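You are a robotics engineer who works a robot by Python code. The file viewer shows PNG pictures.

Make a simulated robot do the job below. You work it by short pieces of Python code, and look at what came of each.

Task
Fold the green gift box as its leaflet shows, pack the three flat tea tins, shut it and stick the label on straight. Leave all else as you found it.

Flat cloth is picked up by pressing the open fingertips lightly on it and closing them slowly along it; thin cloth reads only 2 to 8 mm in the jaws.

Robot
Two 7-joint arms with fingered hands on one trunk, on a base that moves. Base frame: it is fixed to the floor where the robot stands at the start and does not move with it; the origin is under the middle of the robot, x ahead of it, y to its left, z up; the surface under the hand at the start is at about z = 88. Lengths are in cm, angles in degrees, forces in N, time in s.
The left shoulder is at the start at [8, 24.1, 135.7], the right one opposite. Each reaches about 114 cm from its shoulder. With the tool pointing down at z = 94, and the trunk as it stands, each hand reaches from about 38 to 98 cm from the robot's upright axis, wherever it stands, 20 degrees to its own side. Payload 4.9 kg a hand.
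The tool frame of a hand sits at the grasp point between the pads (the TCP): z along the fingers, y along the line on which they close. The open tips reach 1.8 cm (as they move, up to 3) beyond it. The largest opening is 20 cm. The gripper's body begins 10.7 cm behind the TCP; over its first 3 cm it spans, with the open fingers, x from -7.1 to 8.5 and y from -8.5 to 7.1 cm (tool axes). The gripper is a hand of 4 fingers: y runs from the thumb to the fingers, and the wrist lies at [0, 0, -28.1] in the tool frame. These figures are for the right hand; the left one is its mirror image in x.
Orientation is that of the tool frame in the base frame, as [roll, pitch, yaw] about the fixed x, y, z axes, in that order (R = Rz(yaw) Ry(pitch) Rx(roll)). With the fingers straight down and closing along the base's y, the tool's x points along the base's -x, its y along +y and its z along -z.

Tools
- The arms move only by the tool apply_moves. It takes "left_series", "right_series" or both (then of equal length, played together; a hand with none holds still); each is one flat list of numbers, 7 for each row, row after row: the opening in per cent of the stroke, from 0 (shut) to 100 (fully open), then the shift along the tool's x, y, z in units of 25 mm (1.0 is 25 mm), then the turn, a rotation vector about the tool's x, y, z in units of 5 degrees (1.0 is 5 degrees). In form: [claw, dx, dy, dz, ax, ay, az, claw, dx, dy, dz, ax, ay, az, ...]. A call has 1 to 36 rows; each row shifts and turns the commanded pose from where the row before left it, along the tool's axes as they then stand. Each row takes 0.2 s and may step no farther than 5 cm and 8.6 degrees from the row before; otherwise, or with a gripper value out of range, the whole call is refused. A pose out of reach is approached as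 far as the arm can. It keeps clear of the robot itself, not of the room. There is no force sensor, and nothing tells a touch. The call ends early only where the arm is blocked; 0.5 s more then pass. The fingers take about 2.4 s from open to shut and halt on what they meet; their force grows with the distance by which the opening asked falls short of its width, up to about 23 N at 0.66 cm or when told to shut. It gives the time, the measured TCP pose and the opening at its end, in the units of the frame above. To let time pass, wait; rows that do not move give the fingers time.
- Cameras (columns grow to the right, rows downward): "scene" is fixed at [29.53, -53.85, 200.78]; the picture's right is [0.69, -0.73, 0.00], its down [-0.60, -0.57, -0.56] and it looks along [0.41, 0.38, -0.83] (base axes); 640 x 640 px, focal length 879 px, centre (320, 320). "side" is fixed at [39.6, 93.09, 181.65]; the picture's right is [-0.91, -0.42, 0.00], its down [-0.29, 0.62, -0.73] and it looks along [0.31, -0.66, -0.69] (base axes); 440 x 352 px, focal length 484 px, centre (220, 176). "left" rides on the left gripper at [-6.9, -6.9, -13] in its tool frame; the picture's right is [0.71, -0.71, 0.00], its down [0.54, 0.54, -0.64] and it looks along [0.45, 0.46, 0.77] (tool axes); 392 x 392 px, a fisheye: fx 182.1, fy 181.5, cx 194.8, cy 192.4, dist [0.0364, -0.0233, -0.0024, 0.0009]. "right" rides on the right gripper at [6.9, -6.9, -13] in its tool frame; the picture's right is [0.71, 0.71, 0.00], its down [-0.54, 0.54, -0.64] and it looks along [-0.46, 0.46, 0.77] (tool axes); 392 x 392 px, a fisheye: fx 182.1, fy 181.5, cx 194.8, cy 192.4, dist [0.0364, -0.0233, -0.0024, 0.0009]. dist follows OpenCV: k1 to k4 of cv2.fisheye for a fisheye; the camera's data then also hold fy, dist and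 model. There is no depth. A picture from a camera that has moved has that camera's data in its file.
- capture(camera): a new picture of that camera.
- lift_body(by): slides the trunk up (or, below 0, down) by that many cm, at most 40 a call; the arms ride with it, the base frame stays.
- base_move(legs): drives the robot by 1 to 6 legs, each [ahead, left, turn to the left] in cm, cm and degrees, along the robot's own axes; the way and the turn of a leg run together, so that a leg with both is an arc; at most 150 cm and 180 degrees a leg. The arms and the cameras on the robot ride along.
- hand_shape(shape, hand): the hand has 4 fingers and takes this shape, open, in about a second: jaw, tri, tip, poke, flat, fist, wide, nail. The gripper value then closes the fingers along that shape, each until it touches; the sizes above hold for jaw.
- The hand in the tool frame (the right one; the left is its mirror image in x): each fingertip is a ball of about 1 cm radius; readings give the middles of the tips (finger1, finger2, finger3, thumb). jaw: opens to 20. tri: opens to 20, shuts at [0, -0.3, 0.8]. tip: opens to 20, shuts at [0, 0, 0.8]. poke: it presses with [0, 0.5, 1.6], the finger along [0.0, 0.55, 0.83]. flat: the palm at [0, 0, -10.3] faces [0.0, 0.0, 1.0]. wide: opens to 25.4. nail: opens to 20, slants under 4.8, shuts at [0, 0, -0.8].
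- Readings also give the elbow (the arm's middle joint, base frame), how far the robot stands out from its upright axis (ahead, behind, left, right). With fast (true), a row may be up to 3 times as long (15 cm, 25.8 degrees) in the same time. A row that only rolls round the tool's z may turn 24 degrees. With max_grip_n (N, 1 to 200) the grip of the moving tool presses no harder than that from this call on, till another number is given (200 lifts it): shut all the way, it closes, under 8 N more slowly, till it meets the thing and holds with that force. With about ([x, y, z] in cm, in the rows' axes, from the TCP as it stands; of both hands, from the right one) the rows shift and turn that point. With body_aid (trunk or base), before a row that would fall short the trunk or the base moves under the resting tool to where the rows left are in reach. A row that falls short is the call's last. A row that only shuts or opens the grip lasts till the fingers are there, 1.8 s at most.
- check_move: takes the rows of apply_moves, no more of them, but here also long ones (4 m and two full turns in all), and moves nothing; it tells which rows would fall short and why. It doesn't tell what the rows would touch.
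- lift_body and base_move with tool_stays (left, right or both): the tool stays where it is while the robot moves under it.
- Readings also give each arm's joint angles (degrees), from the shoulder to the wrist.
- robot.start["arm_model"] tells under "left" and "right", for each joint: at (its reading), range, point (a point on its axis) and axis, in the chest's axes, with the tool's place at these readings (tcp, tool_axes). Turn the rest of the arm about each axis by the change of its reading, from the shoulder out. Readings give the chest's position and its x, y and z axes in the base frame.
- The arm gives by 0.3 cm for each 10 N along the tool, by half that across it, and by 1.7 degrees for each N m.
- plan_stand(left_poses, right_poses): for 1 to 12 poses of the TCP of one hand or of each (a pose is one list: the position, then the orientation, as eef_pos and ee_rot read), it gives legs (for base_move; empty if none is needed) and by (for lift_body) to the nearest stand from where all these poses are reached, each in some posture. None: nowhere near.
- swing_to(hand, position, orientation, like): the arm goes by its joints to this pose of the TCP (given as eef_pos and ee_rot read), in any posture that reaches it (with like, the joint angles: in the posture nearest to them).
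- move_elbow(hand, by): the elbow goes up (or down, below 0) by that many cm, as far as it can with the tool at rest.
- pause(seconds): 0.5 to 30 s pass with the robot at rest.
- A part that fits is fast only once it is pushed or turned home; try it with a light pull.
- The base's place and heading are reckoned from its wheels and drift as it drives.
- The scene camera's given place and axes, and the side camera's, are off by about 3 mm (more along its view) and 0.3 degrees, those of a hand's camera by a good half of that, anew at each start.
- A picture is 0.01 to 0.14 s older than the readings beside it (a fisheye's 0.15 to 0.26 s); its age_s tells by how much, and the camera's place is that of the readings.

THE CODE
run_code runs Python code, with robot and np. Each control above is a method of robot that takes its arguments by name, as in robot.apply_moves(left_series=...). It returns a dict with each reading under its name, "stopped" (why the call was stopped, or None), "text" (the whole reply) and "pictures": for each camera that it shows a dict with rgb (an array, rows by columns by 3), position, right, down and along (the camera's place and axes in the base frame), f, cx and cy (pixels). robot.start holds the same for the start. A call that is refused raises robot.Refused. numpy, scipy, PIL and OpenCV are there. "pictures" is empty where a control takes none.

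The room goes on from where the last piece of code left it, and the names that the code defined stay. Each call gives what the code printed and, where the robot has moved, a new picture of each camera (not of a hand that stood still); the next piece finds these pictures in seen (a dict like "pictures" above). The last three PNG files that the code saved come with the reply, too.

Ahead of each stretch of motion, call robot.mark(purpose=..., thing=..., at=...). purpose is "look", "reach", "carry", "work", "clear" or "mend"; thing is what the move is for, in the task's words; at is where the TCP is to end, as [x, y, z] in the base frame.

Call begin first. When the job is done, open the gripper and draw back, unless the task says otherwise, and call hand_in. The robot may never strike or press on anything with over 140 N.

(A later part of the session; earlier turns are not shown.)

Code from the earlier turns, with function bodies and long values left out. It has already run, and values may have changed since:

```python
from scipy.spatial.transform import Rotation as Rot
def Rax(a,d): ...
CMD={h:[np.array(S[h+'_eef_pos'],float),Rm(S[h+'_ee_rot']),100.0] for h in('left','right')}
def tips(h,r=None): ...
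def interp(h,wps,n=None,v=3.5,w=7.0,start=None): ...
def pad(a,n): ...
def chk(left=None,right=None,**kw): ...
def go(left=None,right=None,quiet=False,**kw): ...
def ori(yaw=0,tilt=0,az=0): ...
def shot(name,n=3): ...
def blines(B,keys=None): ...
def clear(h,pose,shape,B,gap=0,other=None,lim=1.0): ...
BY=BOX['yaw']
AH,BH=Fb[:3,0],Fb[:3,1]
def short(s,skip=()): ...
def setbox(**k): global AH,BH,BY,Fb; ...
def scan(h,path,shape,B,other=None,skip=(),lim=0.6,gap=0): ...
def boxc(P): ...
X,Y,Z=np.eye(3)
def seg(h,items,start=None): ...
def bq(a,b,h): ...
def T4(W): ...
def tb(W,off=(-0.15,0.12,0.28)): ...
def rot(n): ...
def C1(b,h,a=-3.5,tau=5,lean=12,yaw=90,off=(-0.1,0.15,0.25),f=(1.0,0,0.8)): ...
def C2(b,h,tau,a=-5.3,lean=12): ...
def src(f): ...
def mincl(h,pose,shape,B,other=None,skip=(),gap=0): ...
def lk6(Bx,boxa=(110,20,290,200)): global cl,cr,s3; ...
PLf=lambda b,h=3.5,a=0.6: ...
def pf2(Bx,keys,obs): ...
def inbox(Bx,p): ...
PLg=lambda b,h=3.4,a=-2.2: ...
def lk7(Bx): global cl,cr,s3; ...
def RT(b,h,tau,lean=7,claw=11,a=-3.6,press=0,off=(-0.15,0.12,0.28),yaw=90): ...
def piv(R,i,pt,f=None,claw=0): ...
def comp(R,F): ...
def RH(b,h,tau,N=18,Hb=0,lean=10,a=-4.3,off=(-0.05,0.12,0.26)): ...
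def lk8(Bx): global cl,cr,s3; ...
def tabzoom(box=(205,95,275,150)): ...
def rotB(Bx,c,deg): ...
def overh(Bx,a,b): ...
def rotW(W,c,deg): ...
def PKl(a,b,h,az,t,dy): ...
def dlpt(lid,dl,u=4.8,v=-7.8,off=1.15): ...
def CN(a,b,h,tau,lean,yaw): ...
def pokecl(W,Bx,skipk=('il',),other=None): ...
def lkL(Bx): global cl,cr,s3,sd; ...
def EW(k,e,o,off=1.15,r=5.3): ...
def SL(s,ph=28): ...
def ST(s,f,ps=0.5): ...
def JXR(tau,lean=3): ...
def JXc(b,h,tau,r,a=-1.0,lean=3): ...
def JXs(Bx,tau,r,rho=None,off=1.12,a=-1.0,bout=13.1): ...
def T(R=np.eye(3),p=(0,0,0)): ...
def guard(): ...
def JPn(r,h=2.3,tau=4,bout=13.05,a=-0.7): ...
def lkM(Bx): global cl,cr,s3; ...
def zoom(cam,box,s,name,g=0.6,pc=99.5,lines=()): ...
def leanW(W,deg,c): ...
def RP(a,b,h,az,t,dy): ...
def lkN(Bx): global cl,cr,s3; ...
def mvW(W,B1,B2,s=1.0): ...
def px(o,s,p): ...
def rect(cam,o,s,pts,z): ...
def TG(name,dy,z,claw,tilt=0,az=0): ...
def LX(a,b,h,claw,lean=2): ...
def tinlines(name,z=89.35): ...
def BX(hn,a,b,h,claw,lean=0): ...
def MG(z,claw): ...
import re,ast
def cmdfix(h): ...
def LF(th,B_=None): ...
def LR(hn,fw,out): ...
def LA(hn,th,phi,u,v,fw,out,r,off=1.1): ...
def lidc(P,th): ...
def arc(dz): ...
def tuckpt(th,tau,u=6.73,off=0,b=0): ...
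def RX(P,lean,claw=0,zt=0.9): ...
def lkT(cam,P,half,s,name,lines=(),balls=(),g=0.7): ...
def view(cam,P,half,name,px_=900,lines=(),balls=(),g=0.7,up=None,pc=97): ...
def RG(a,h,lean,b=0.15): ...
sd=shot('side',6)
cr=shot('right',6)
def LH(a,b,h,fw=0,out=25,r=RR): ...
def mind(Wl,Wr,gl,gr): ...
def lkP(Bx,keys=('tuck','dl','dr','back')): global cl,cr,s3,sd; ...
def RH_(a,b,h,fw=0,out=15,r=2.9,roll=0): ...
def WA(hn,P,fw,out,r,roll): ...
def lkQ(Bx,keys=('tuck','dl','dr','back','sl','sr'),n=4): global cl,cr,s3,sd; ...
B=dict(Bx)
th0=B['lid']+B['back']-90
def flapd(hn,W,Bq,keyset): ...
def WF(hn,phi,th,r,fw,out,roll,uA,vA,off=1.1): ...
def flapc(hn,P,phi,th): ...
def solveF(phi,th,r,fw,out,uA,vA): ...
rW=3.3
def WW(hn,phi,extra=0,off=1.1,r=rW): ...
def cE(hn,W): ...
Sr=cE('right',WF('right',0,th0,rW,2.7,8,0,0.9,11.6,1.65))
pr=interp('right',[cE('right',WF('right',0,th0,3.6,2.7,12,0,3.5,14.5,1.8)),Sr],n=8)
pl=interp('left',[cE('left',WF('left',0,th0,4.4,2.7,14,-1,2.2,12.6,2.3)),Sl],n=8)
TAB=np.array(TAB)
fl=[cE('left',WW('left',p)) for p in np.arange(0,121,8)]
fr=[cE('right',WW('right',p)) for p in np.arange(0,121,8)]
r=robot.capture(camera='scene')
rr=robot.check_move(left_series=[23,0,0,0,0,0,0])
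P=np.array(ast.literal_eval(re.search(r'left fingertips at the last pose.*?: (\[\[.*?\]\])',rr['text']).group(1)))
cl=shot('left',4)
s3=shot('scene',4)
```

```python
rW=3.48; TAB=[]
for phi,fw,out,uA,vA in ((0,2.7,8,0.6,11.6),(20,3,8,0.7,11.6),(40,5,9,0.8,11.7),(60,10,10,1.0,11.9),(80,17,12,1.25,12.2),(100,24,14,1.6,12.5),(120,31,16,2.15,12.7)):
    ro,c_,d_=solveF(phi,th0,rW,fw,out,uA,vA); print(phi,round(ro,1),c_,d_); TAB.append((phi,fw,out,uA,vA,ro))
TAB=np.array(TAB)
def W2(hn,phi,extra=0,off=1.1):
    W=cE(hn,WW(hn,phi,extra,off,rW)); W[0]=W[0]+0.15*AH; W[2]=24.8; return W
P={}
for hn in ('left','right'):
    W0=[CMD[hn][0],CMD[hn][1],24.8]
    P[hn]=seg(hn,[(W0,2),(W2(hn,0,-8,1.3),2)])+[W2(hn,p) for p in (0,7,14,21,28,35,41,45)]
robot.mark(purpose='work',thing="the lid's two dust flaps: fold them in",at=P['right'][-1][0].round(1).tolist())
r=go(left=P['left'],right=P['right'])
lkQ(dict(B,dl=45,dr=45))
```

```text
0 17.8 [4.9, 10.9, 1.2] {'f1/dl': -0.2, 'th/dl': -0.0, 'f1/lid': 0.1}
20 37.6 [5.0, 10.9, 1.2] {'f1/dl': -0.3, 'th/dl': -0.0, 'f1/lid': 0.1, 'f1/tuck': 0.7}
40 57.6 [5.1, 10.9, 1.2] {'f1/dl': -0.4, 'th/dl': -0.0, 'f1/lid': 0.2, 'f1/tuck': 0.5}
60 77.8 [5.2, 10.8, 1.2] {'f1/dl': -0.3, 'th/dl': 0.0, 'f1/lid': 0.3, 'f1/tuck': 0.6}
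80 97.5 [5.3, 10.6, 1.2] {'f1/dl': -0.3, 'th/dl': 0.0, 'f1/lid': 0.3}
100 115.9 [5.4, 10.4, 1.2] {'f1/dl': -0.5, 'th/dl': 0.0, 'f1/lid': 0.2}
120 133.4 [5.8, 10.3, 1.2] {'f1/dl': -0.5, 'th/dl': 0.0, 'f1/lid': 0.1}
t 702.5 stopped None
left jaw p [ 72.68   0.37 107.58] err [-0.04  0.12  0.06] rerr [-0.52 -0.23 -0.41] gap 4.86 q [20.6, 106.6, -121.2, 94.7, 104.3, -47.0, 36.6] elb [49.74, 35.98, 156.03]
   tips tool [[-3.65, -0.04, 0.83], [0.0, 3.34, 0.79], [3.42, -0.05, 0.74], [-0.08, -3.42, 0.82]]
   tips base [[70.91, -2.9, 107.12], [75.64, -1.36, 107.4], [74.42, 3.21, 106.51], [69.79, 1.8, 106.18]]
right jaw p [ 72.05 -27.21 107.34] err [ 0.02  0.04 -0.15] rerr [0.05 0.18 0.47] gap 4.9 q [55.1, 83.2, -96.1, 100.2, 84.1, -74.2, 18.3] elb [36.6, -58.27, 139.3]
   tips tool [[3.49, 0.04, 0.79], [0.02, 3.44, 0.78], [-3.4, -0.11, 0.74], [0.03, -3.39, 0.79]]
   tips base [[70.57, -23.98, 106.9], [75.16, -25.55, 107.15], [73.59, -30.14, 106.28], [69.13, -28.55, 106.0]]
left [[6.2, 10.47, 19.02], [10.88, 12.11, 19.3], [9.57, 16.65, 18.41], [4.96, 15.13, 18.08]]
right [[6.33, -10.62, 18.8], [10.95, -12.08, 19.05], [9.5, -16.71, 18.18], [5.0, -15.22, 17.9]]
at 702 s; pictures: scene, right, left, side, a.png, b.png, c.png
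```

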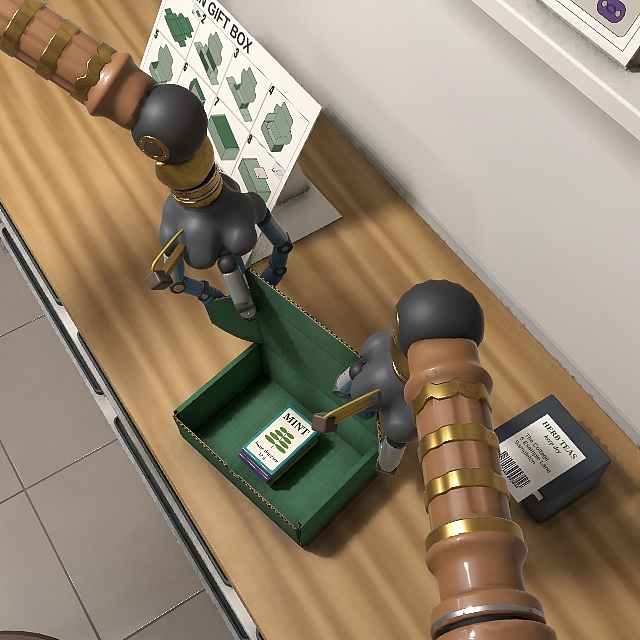

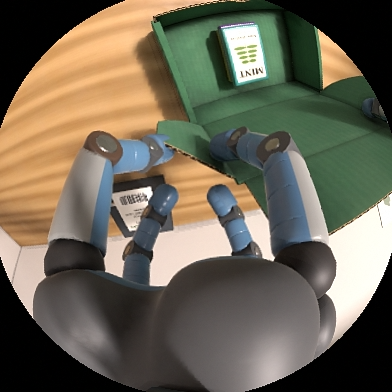

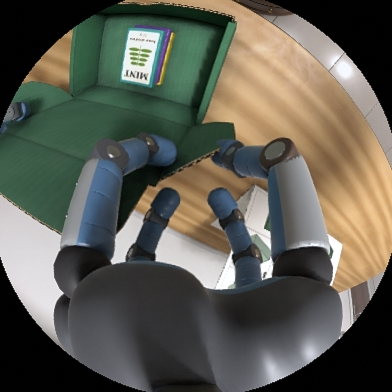

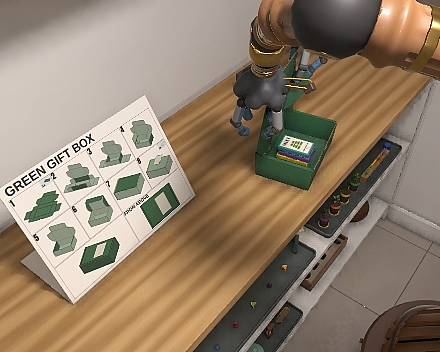

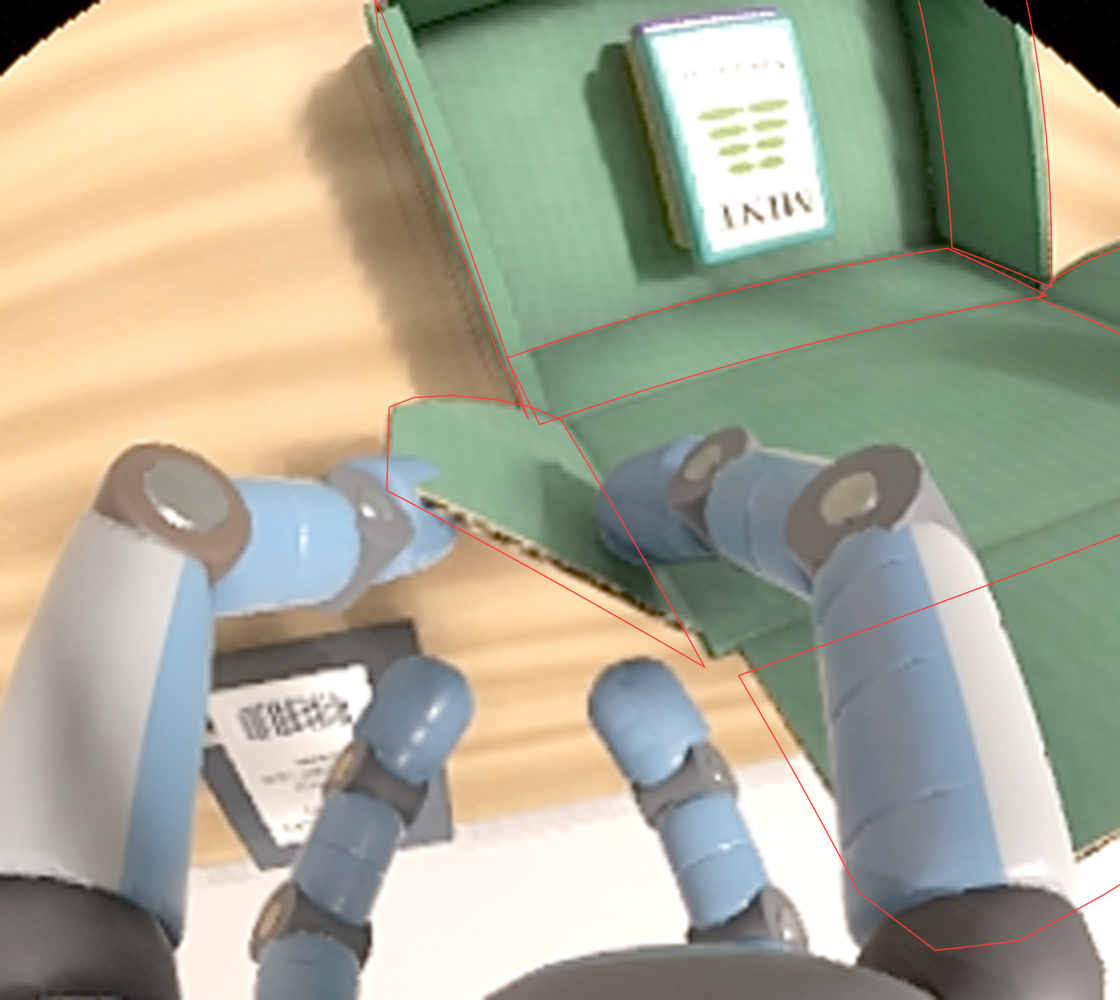

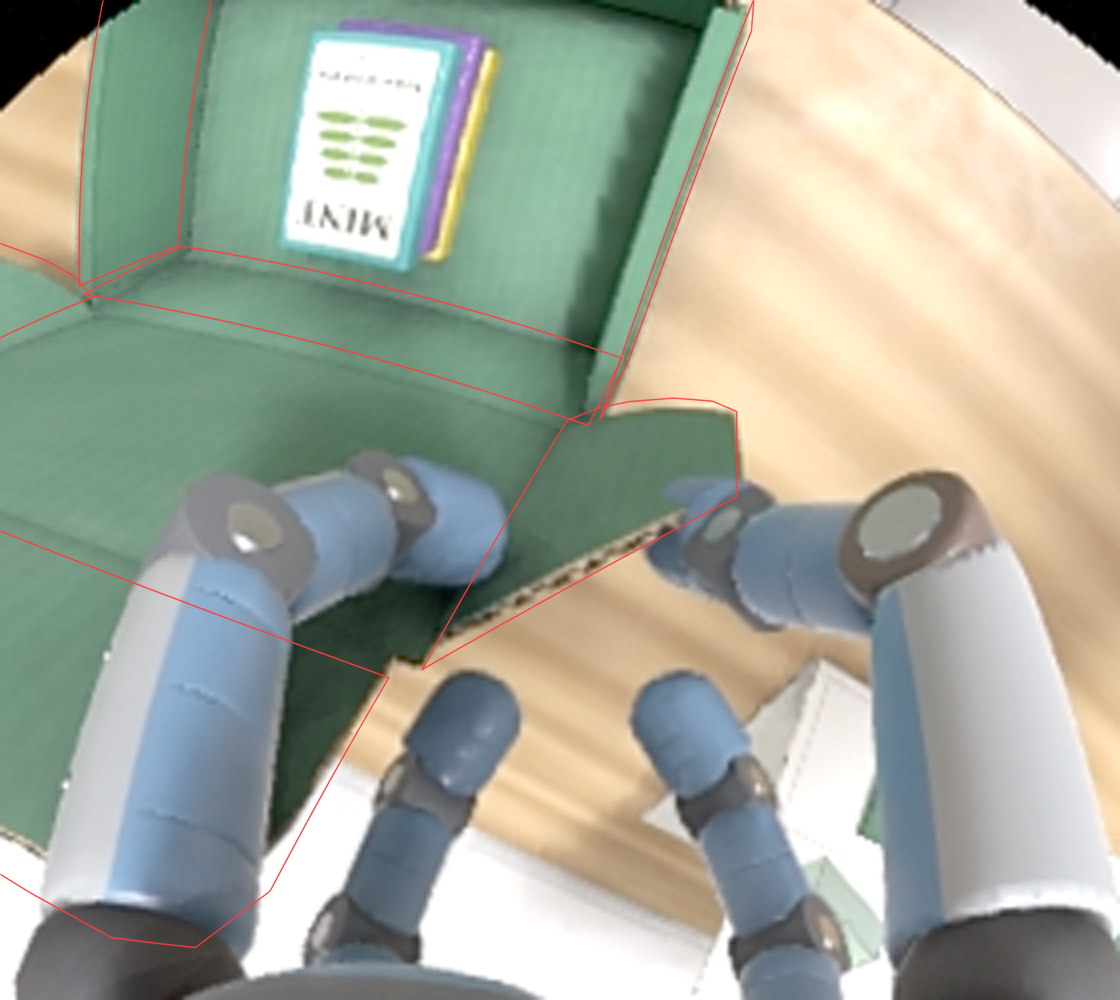

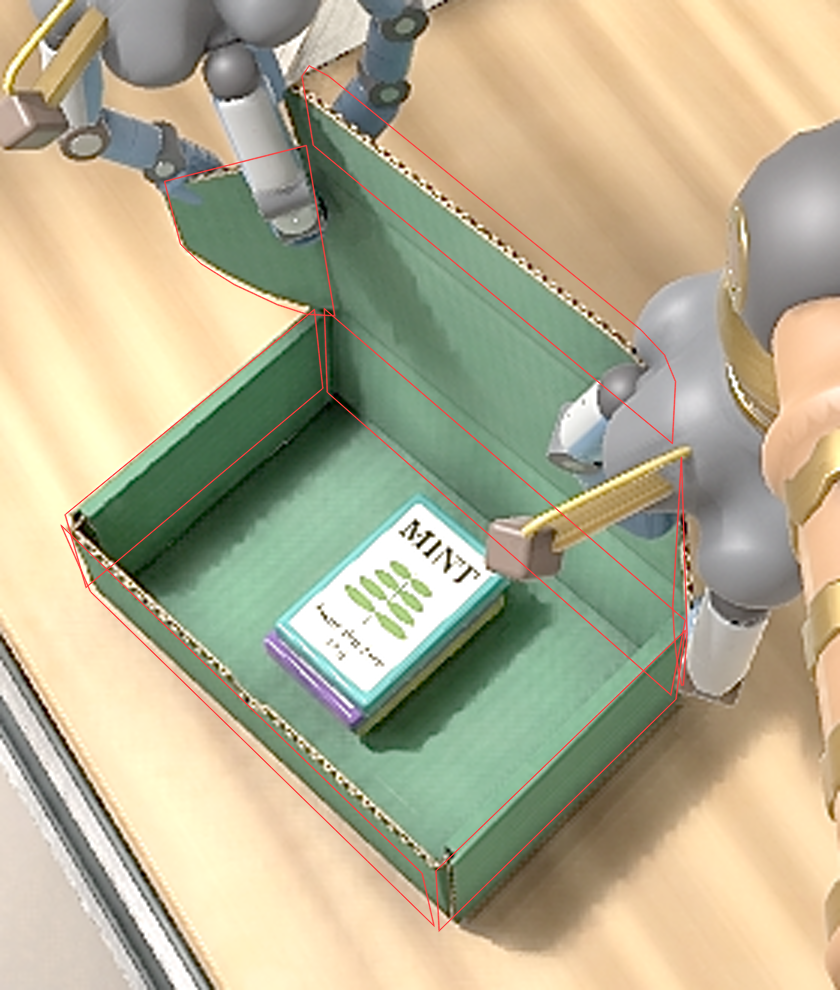

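```python
o=(60,20); o3=(50,20); os_=(150,240)
obs=[(s3,'front',(7.35,11.55),'L',px(os_,3,(72,525))),(s3,'front',(7.35,11.55),'R',px(os_,3,(443,868))),(s3,'base',(-7.74,-11.9),None,px(os_,3,(457,922))),(s3,'dl',(6.4,-12.05),None,px(os_,3,(163,185))),(s3,'dl',(6.4,-6.9),None,px(os_,3,(180,247))),(s3,'tuck',(6.73,8.5),'L',px(os_,3,(305,93))),
(cl,'dl',(6.4,-6.9),None,px(o3,4,(737,420))),(cl,'dl',(0,-14.55),None,px(o3,4,(425,648))),(cl,'lid',(15.07,10.3),'L',px(o3,4,(393,660))),(cl,'base',(7.68,-11.05),None,px(o3,4,(190,257))),(cl,'back',(7.33,11.05),'R',px(o3,4,(92,303))),
(cr,'dr',(6.4,6.9),None,px(o,4,(393,407))),(cr,'dr',(0,14.55),None,px(o,4,(700,640))),(cr,'lid',(15.07,10.3),'R',px(o,4,(738,652))),(cr,'base',(7.68,11.05),None,px(o,4,(938,248))),(cr,'back',(7.33,11.05),'L',px(o,4,(1040,290)))]
Bx=pf2(dict(B,dl=43,dr=43),['x','y','yaw','lid','back','dl','dr','rb'],obs)
zoom(sd,(225,60,355,205),6,'c.png',lines=blines(Bx,('tuck','dl','lid','sl','front')))
zoom(cr,(130,100,200,180),12,'a.png',pc=92); zoom(cl,(195,110,265,190),12,'b.png',pc=92)
```

```text
{'x': 65.27, 'y': -13.27, 'yaw': -0.92, 'lid': 6.79, 'back': 88.06, 'dl': 42.1, 'dr': 45.22, 'rb': -1.69} [[0.0, -0.3], [-2.8, -0.2], [-1.1, 0.3], [-1.5, 0.1], [0.1, -1.4], [1.4, -0.2], [1.1, -1.2], [0.6, -0.5], [0.0, -1.9], [-0.1, 1.5], [-0.1, 0.9], [-0.6, -0.2], [0.1, 2.1], [-0.8, 0.7], [0.6, 3.5], [-0.3, 3.7]]
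at 702 s; pictures: c.png, a.png, b.png
```

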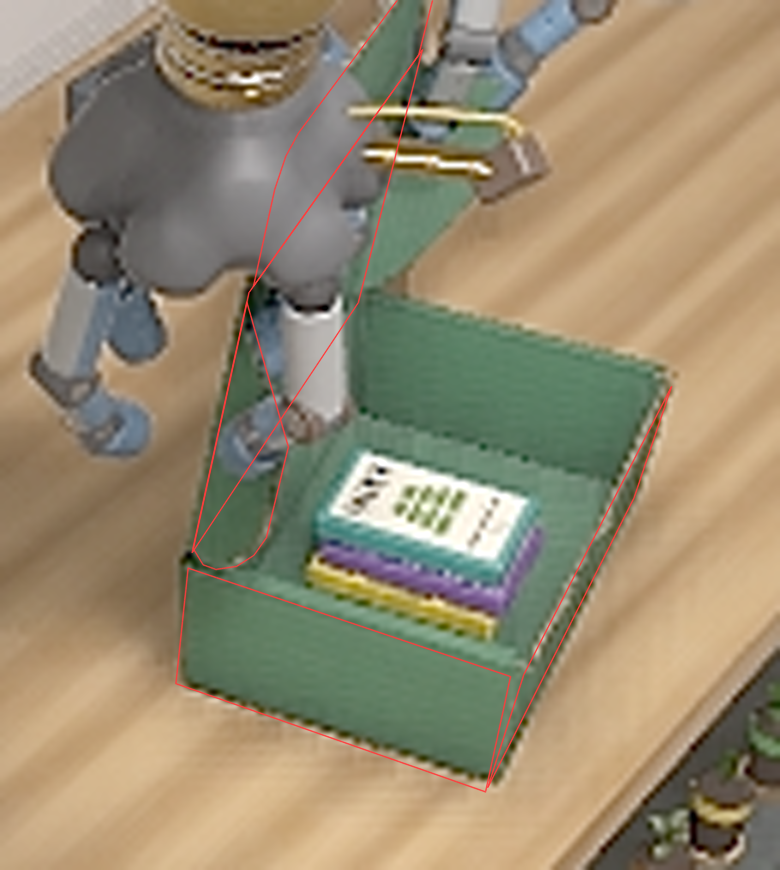

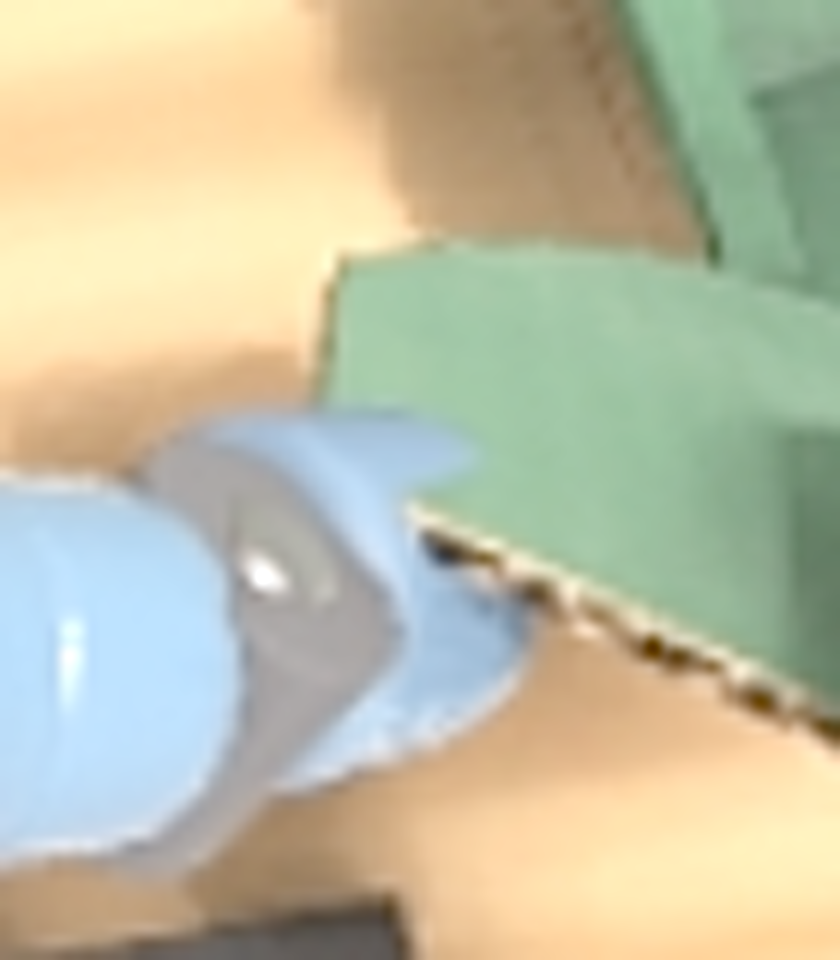

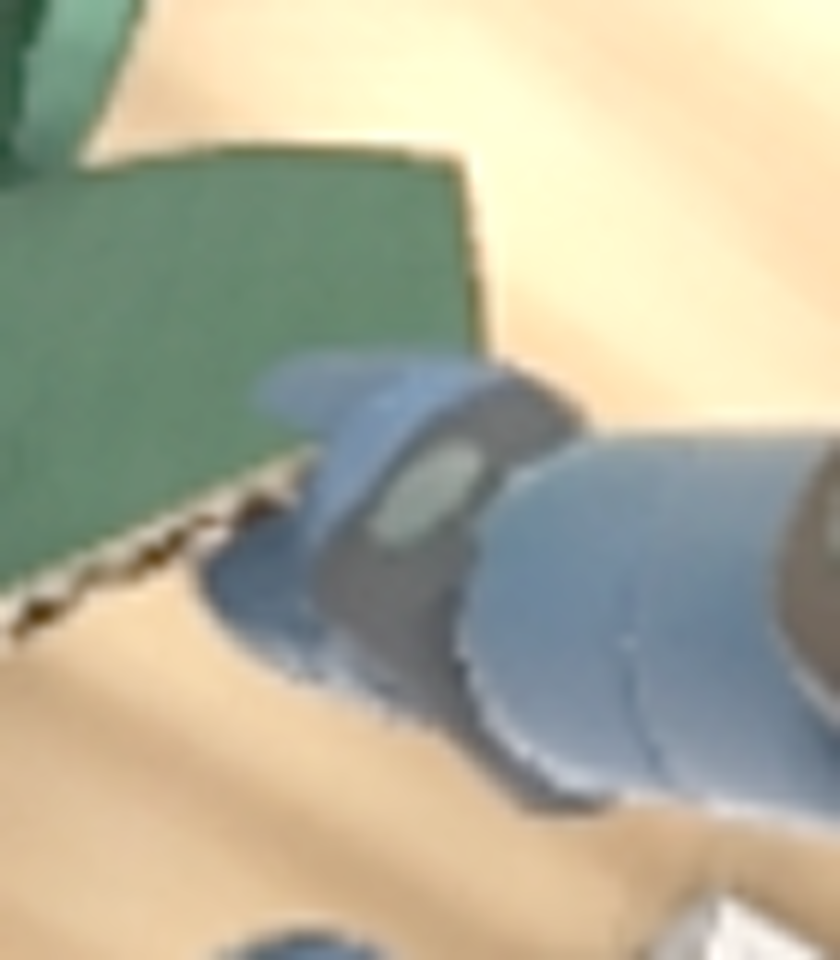

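```python
TAB=[]
for phi,fw,out,uA,vA in ((40,5,9,0.8,11.7),(60,12,10,0.95,11.5),(80,20,12,1.2,11.4),(100,28,14,1.55,11.6),(120,35,16,2.1,11.9)):
    ro,c_,d_=solveF(phi,th0,rW,fw,out,uA,vA); print(phi,round(ro,1),c_,d_); TAB.append((phi,fw,out,uA,vA,ro))
TAB=np.array(TAB)
def W2(hn,phi,extra=0,off=1.1):
    W=cE(hn,WW(hn,phi,extra,off,rW)); W[0]=W[0]+0.05*AH; W[2]=24.8; return W
P={hn:[W2(hn,p) for p in (49,55,62,69,76,83,90,97,104,109,112)] for hn in ('left','right')}
print(mind(P['left'][-1],P['right'][-1],5,5))
rr=chk(left=P['left'],right=P['right'])
if 'every row' in rr['text']:
    r=go(left=P['left'],right=P['right'])
    lkQ(dict(Bx,dl=110,dr=110,rb=0,x=65.0))
```

```text
40 57.6 [5.1, 10.9, 1.2] {'f1/dl': -0.4, 'th/dl': -0.0, 'f1/lid': 0.2, 'f1/tuck': 0.5}
60 78.0 [5.2, 10.3, 1.2] {'f1/dl': -0.4, 'th/dl': -0.0, 'f1/lid': 0.2}
80 97.7 [5.2, 9.6, 1.2] {'f1/dl': -0.6, 'th/dl': 0.0, 'f1/lid': 0.2}
100 115.5 [5.2, 9.2, 1.2] {'f1/dl': -0.9, 'th/dl': 0.0, 'f1/lid': 0.2}
120 131.9 [5.5, 9.2, 1.2] {'f1/dl': -0.9, 'th/dl': 0.0, 'f1/lid': 0.1}
(np.float64(8.3), 'cam', 'cam')
every row is in reach
left fingertips at the last pose, as now bent (base frame): [[71.0, -4.4, 107.2], [72.4, 0.3, 106.4], [68.6, 1.1, 103.7], [67.1, -3.4, 104.3]]
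right fingertips at the last pose, as now bent (base frame): [[70.5, -22.5, 107.1], [71.8, -27.2, 106.4], [67.8, -27.8, 103.7], [66.6, -23.2, 104.3]]
t 705.2 stopped None
left jaw p [ 69.38  -1.39 106.17] err [0.03 0.06 0.13] rerr [-0.05 -0.37 -0.27] gap 4.84 q [31.2, 93.5, -114.1, 117.2, 43.0, -53.2, 136.3] elb [48.29, 44.09, 145.66]
   tips tool [[-3.39, 0.04, 0.8], [0.0, 3.34, 0.79], [3.42, -0.05, 0.74], [-0.08, -3.42, 0.82]]
   tips base [[71.01, -4.29, 107.2], [72.4, 0.19, 106.56], [68.52, 1.1, 103.87], [67.15, -3.52, 104.48]]
right jaw p [ 68.66 -25.45 106.05] err [-0.08 -0.06  0.04] rerr [-0.22  0.25  0.02] gap 4.97 q [72.0, 65.6, -97.1, 122.1, 50.3, -65.3, 84.7] elb [24.46, -61.24, 125.66]
   tips tool [[3.44, -0.08, 0.89], [0.02, 3.44, 0.78], [-3.4, -0.11, 0.74], [0.03, -3.39, 0.79]]
   tips base [[70.42, -22.5, 106.96], [71.68, -27.22, 106.47], [67.61, -27.86, 103.76], [66.51, -23.28, 104.38]]
left [[6.33, 9.08, 19.1], [7.62, 13.58, 18.46], [3.71, 14.41, 15.77], [2.45, 9.76, 16.38]]
right [[6.15, -9.14, 18.86], [7.52, -13.83, 18.37], [3.46, -14.56, 15.66], [2.25, -10.01, 16.28]]
at 705 s; pictures: scene, right, left, side, a.png, b.png, c.png
```

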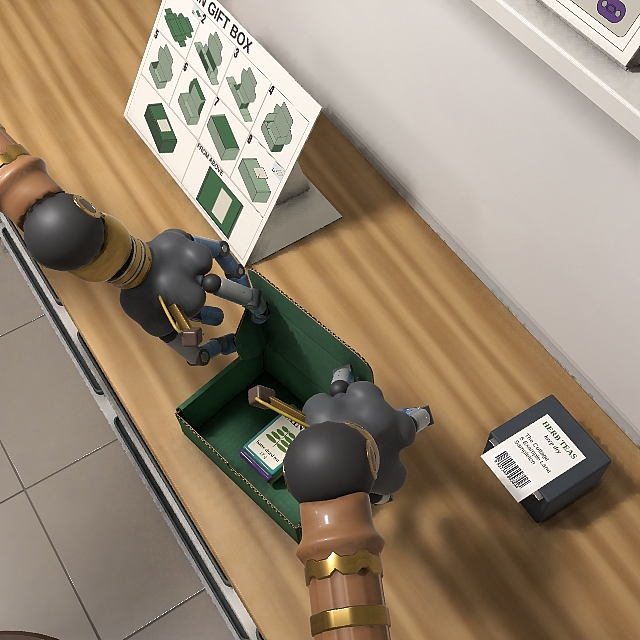

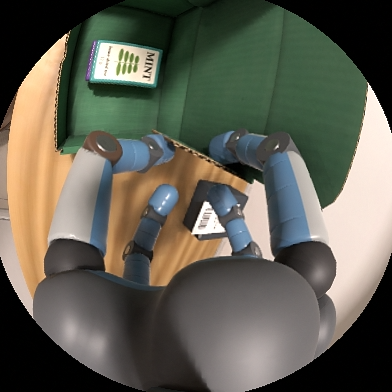

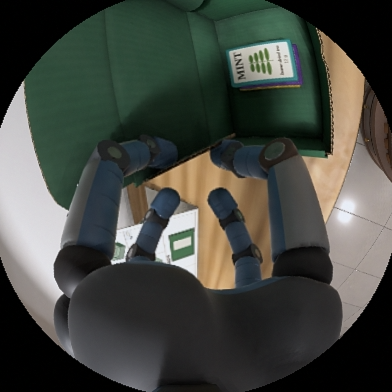

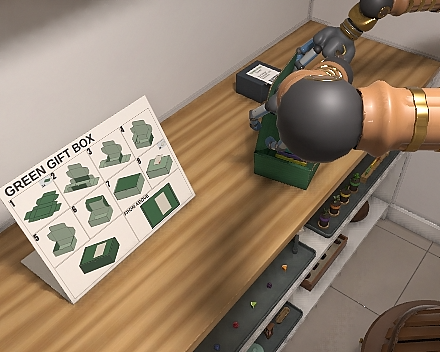

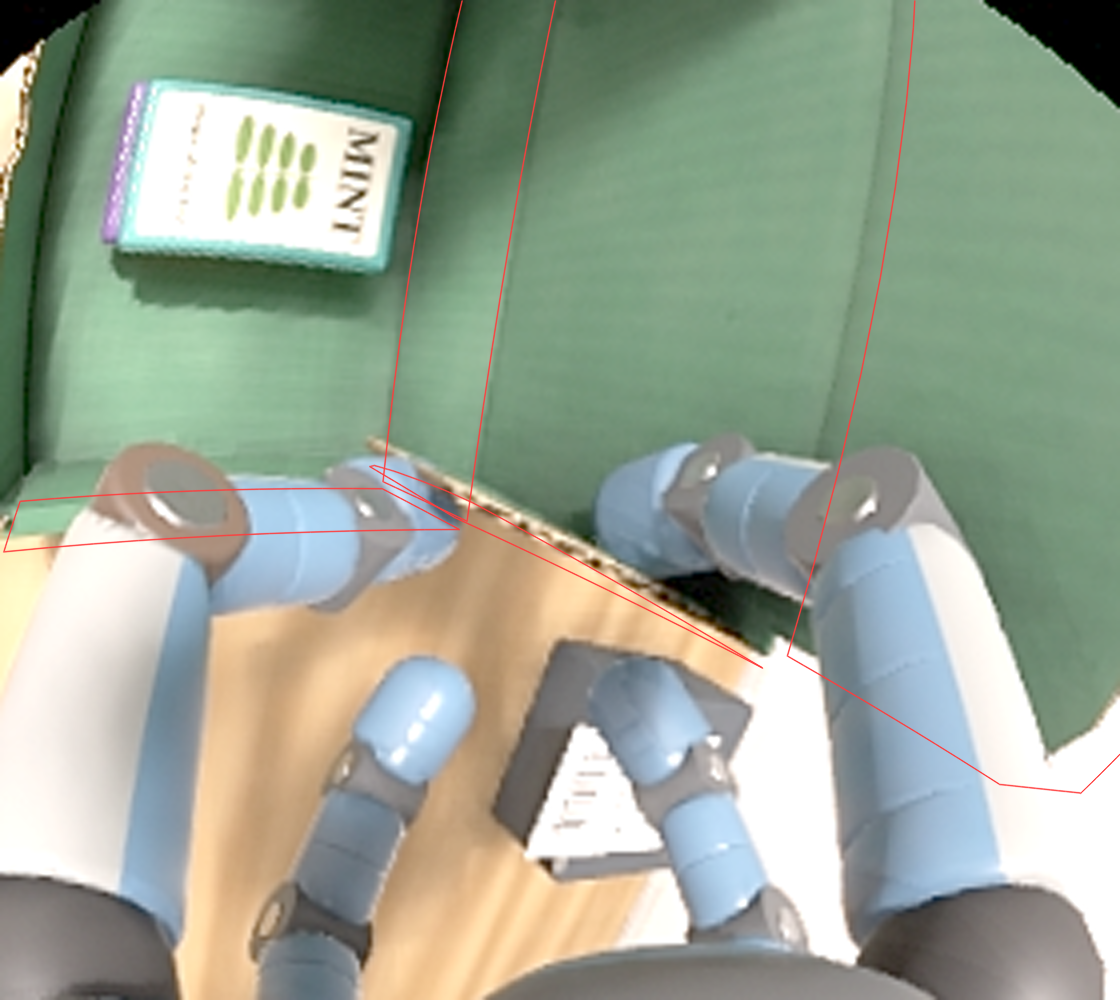

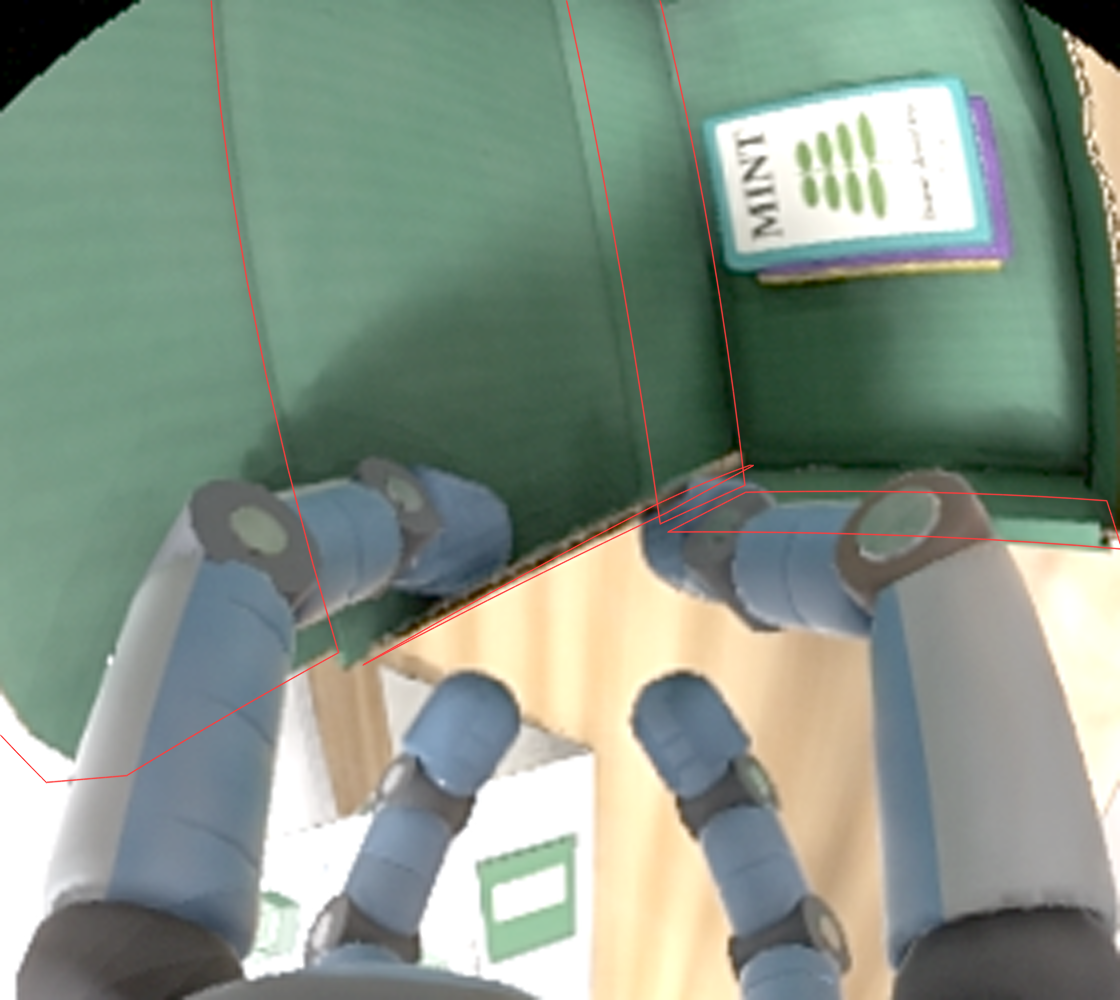

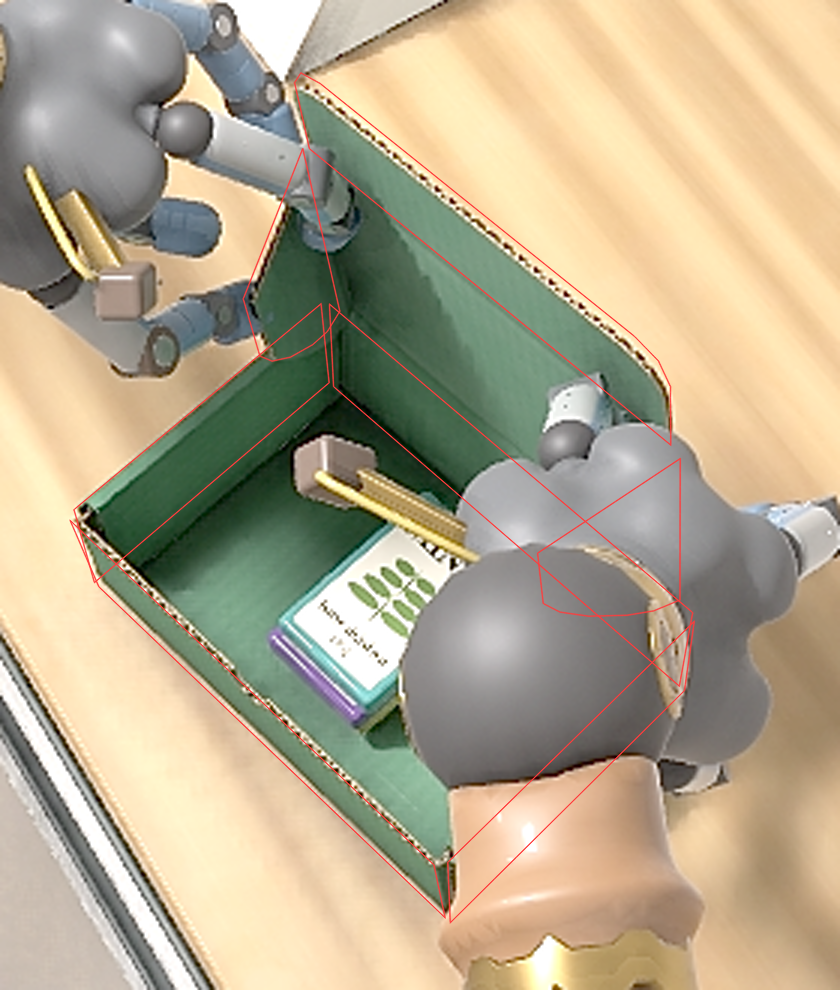

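```python
B.update(x=65.15,y=-13.3,yaw=-1.0,lid=6.5,back=87.7); 
U={}
for hn in ('left','right'):
    s=1 if hn=='left' else -1
    u_=[W2(hn,p) for p in (108,101,94,87,80,73,66)]
    a=WF(hn,60,th0,4.0,12,14,72,1.6,14.0,1.5); b_=WF(hn,60,th0,4.0,10,14,62,2.6,17.5,2.0)
    U[hn]=u_+seg(hn,[(a,1),(b_,2)],start=u_[-1])
setbox(x=B['x'],y=B['y'],yaw=B['yaw']); th0n=4.2
def PIN(a,b,h,claw,fw=20,out=12):
    R=Rax(BH,-fw)@Rax(AH,-out)@ori(BY+225); return [bq(a,b,h)-R@np.array([0,0,.95]),R,claw]
Bq=dict(B,dl=60,dr=60)
print(clear('left',PIN(-4.3,11.5,8.4,0),'jaw',Bq,lim=2.5))
for th,ta in ((10,60),(10,90),(10,110),(10,125),(4,125)):
    print(th,ta,boxc(tuckpt(th,ta)).round(1),short(clear('left',PIN(-4.3,11.5,8.4,0),'jaw',dict(Bq,lid=th+2.3,tuck=ta),lim=2.5),('pl','sl','il','efl','front')),mind(PIN(-4.3,11.5,8.4,0),RX(tuckpt(th,ta,5.5,1.2),20),0,0))
Te=tuckpt(th0n,0)
pl=U['left']+interp('left',[PIN(-3.5,13,19,10,16,12),PIN(-4.3,11.8,12.5,0),PIN(-4.3,11.55,10.0,0)],start=U['left'][-1],v=2.6)
pr=U['right']+interp('right',[RX(bq(0.5,-10,29),8,10),RX(Te+3.4*Z-2.0*AH-3*BH,6,0),RX(Te+2.0*Z+0.2*AH,5,0)],start=U['right'][-1],v=2.6)
print(len(pl),len(pr))
scan('left',pl[7:],'jaw',Bq,lim=0.5,gap=None); print('-'); scan('right',pr[7:],'jaw',Bq,lim=0.5,gap=None)
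rr=chk(left=pl,right=pr)
```

```text
f1/front:2.4 f1_tip/front:2.1 th_tip/front:2.2 f1/efl:2.3 f1_tip/efl:0.4 f2_tip/efl:0.8 f3_tip/efl:0.5 th/efl:2.2 th_tip/efl:0.1 f1/sl:2.1 f1_tip/sl:0.4 f2_tip/sl:0.8 f3_tip/sl:0.3 th/sl:1.8 th_tip/sl:-0.2 f1/pl:2.0 f1_tip/pl:0.0 f2_tip/pl:0.5 f3_tip/pl:0.3 th/pl:1.8 th_tip/pl:-0.2 f1/il:2.0 f1_tip/il:0.0 f2_tip/il:0.5 f3_tip/il:0.6 th/il:2.2 th_tip/il:0.2
10 60 [-1.   0.  24.5]  (np.float64(6.4), 'body', 'f1')
10 90 [-1.3  0.  21. ] f2/tuck:2.5 (np.float64(4.7), 'body', 'f1')
10 110 [-0.5  0.  18.8]  (np.float64(4.1), 'body', 'f1')
10 125 [ 0.6  0.  17.4]  (np.float64(3.8), 'body', 'f1')
4 125 [ 1.7 -0.  18.1]  (np.float64(4.6), 'body', 'f1')
20 21
0 [ 71.2   0.8 109.4] f1_tip/dl:0.5 th_tip/dl:0.4
-
0 [ 70.6 -27.5 109.4] th_tip/dr:0.3
3 [ 68.9 -27.  113.7] f2_tip/tuck:0.3
4 [ 67.2 -26.1 115.1] f2_tip/tuck:0.5
every row is in reach
left fingertips at the last pose, as now bent (base frame): [[58.7, -4.0, 97.8], [63.1, -4.0, 99.5], [63.5, 0.7, 98.5], [59.0, 0.8, 96.8]]
right fingertips at the last pose, as now bent (base frame): [[69.4, -11.0, 119.1], [74.2, -11.0, 119.5], [74.1, -15.9, 119.5], [69.3, -15.8, 119.1]]
at 705 s; pictures: scene, side
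```

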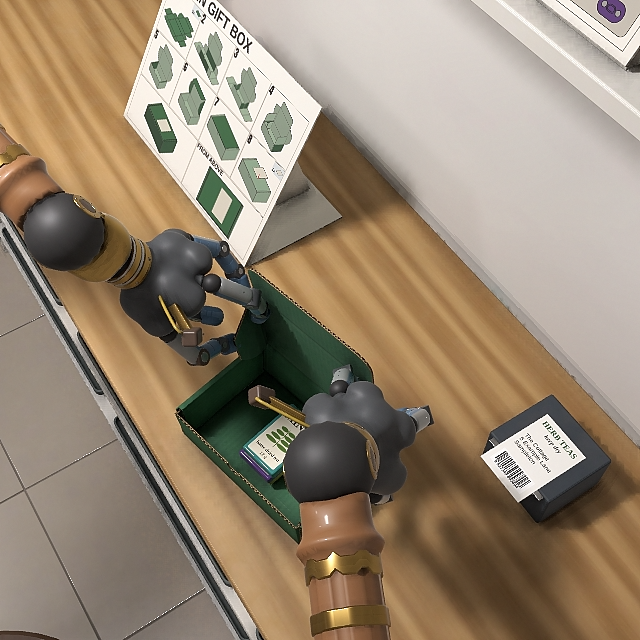

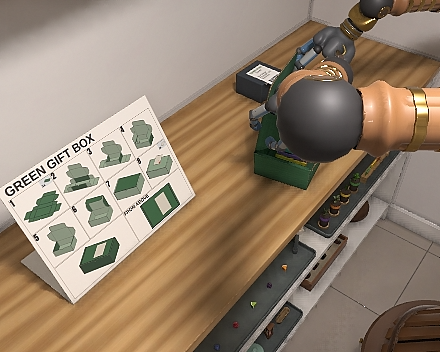

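```python
pl=U['left']+interp('left',[PIN(-3.5,13,19,10,16,8),PIN(-4.5,11.8,13,0,20,2),PIN(-4.5,11.5,10.2,0,20,2)],start=U['left'][-1],v=2.6)
pr=U['right']+interp('right',[RX(bq(2.5,-15.5,27.5),9,22),RX(bq(1.5,-10,32),7,5),RX(Te+3.4*Z-1.0*AH-3*BH,6,0),RX(Te+2.1*Z+0.2*AH,5,0)],start=U['right'][-1],v=2.8)
print(len(pl),len(pr))
scan('left',pl[8:],'jaw',Bq,lim=0.8,gap=None); print('-'); scan('right',pr[8:],'jaw',Bq,lim=0.8,gap=None)
rr=chk(left=pl,right=pr)
if 'every row' in rr['text']:
    robot.mark(purpose='reach',thing="the lid's front tuck (right hand); the box's left wall, to pin it (left hand)",at=pr[-1][0].round(1).tolist())
    r=go(left=pl,right=pr,max_grip_n=200)
    s3=shot('scene',6); sd=shot('side',6); cr=shot('right',6); cl=shot('left',6)
    for h in ('left','right'): print(h,[boxc(p).round(2).tolist() for p in tips(h)])
    zoom(cr,(60,10,330,200),4,'a.png',lines=blines(Bq,('tuck','dl','dr','back','front')),pc=92); zoom(cl,(20,20,370,290),3,'b.png',lines=blines(Bq,('tuck','dl','pl','front')),pc=92)
    zoom(s3,(150,240,430,570),3,'c.png',lines=blines(Bq,('tuck','dl','dr','front','sr')),pc=92)
```

```text
20 23
2 [ 69.2   0.6 112.8] f2_tip/tuck:0.6
-
every row is in reach
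left fingertips at the last pose, as now bent (base frame): [[58.6, -4.1, 97.7], [63.0, -4.1, 99.3], [63.2, 0.7, 99.1], [58.7, 0.8, 97.4]]
right fingertips at the last pose, as now bent (base frame): [[69.4, -11.0, 119.1], [74.2, -11.0, 119.6], [74.1, -15.8, 119.5], [69.3, -15.8, 119.1]]
Traceback (most recent call last):
  File "code443", line 8, in <module>
    r=go(left=pl,right=pr,max_grip_n=200)
  File "code7", line 28, in go
    r=upd(robot.apply_moves(**a,**kw))
          ~~~~~~~~~~~~~~~~~^^^^^^^^^^
Refused: row 8 steps farther than a row can; nothing moved
at 705 s; pictures: scene, side
```

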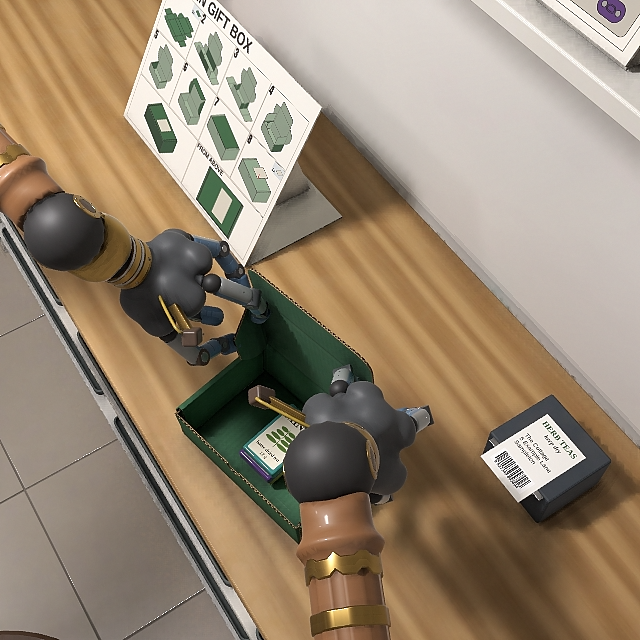

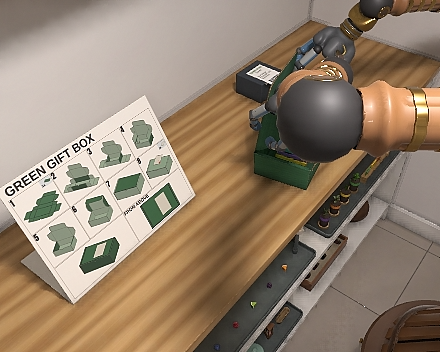

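```python
def split(P2,amax=8.0,dmax=4.6):
    hs=list(P2); n=max(len(P2[h]) for h in hs); Pp={h:pad(P2[h],n) for h in hs}; out={h:[] for h in hs}; cur={h:CMD[h] for h in hs}
    for i in range(n):
        k=max(int(np.ceil(max(np.degrees(Rot.from_matrix(cur[h][1].T@Pp[h][i][1]).magnitude())/amax,np.linalg.norm(cur[h][0]-Pp[h][i][0])/dmax,1e-6))) for h in hs)
        for h in hs: out[h]+=seg(h,[(Pp[h][i],k)],start=cur[h]); cur[h]=Pp[h][i]
    return out
PP=split({'left':pl,'right':pr}); print(len(PP['left']))
r=go(**PP,max_grip_n=200)
s3=shot('scene',6); sd=shot('side',6); cr=shot('right',6); cl=shot('left',6)
for h in ('left','right'): print(h,[boxc(p).round(2).tolist() for p in tips(h)])
zoom(cr,(60,10,330,200),4,'a.png',lines=blines(Bq,('tuck','dl','dr','back','front')),pc=92); zoom(cl,(20,20,370,290),3,'b.png',lines=blines(Bq,('tuck','dl','pl','front')),pc=92)
zoom(s3,(150,240,430,570),3,'c.png',lines=blines(Bq,('tuck','dl','dr','front','sr')),pc=92)
```

```text
24
t 710.6 stopped None
left jaw p [60.56 -1.84 99.09] err [ 0.03 -0.16 -0.1 ] rerr [-0.53 -0.35 -0.14] gap 0.0 q [16.4, 100.0, -124.8, 116.8, 58.1, -57.6, 67.1] elb [51.4, 33.25, 150.08]
   tips tool [[-1.05, 0.04, 0.93], [-0.04, 0.97, 0.86], [1.02, 0.11, 0.94], [-0.01, -0.81, 0.95]]
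   tips base [[60.19, -2.65, 98.0], [61.45, -2.61, 98.54], [61.66, -1.26, 98.46], [60.36, -1.31, 97.97]]
right jaw p [ 71.61 -13.28 120.35] err [-0.04  0.13  0.18] rerr [-0.01 -0.09  0.01] gap 0.0 q [37.5, 96.9, -91.3, 100.4, 91.7, -85.2, 18.9] elb [45.89, -47.64, 149.73]
   tips tool [[1.03, 0.13, 0.91], [0.04, 0.98, 0.91], [-1.02, 0.1, 0.85], [-0.06, -0.8, 0.77]]
   tips base [[71.07, -12.45, 119.39], [72.37, -12.57, 119.5], [72.46, -13.95, 119.57], [71.15, -13.88, 119.54]]
left [[-5.15, 10.57, 9.9], [-3.88, 10.63, 10.44], [-3.7, 11.98, 10.36], [-4.99, 11.9, 9.87]]
right [[5.91, 0.95, 31.29], [7.2, 0.85, 31.4], [7.32, -0.52, 31.47], [6.01, -0.48, 31.44]]
at 711 s; pictures: scene, right, left, side, a.png, b.png, c.png
```

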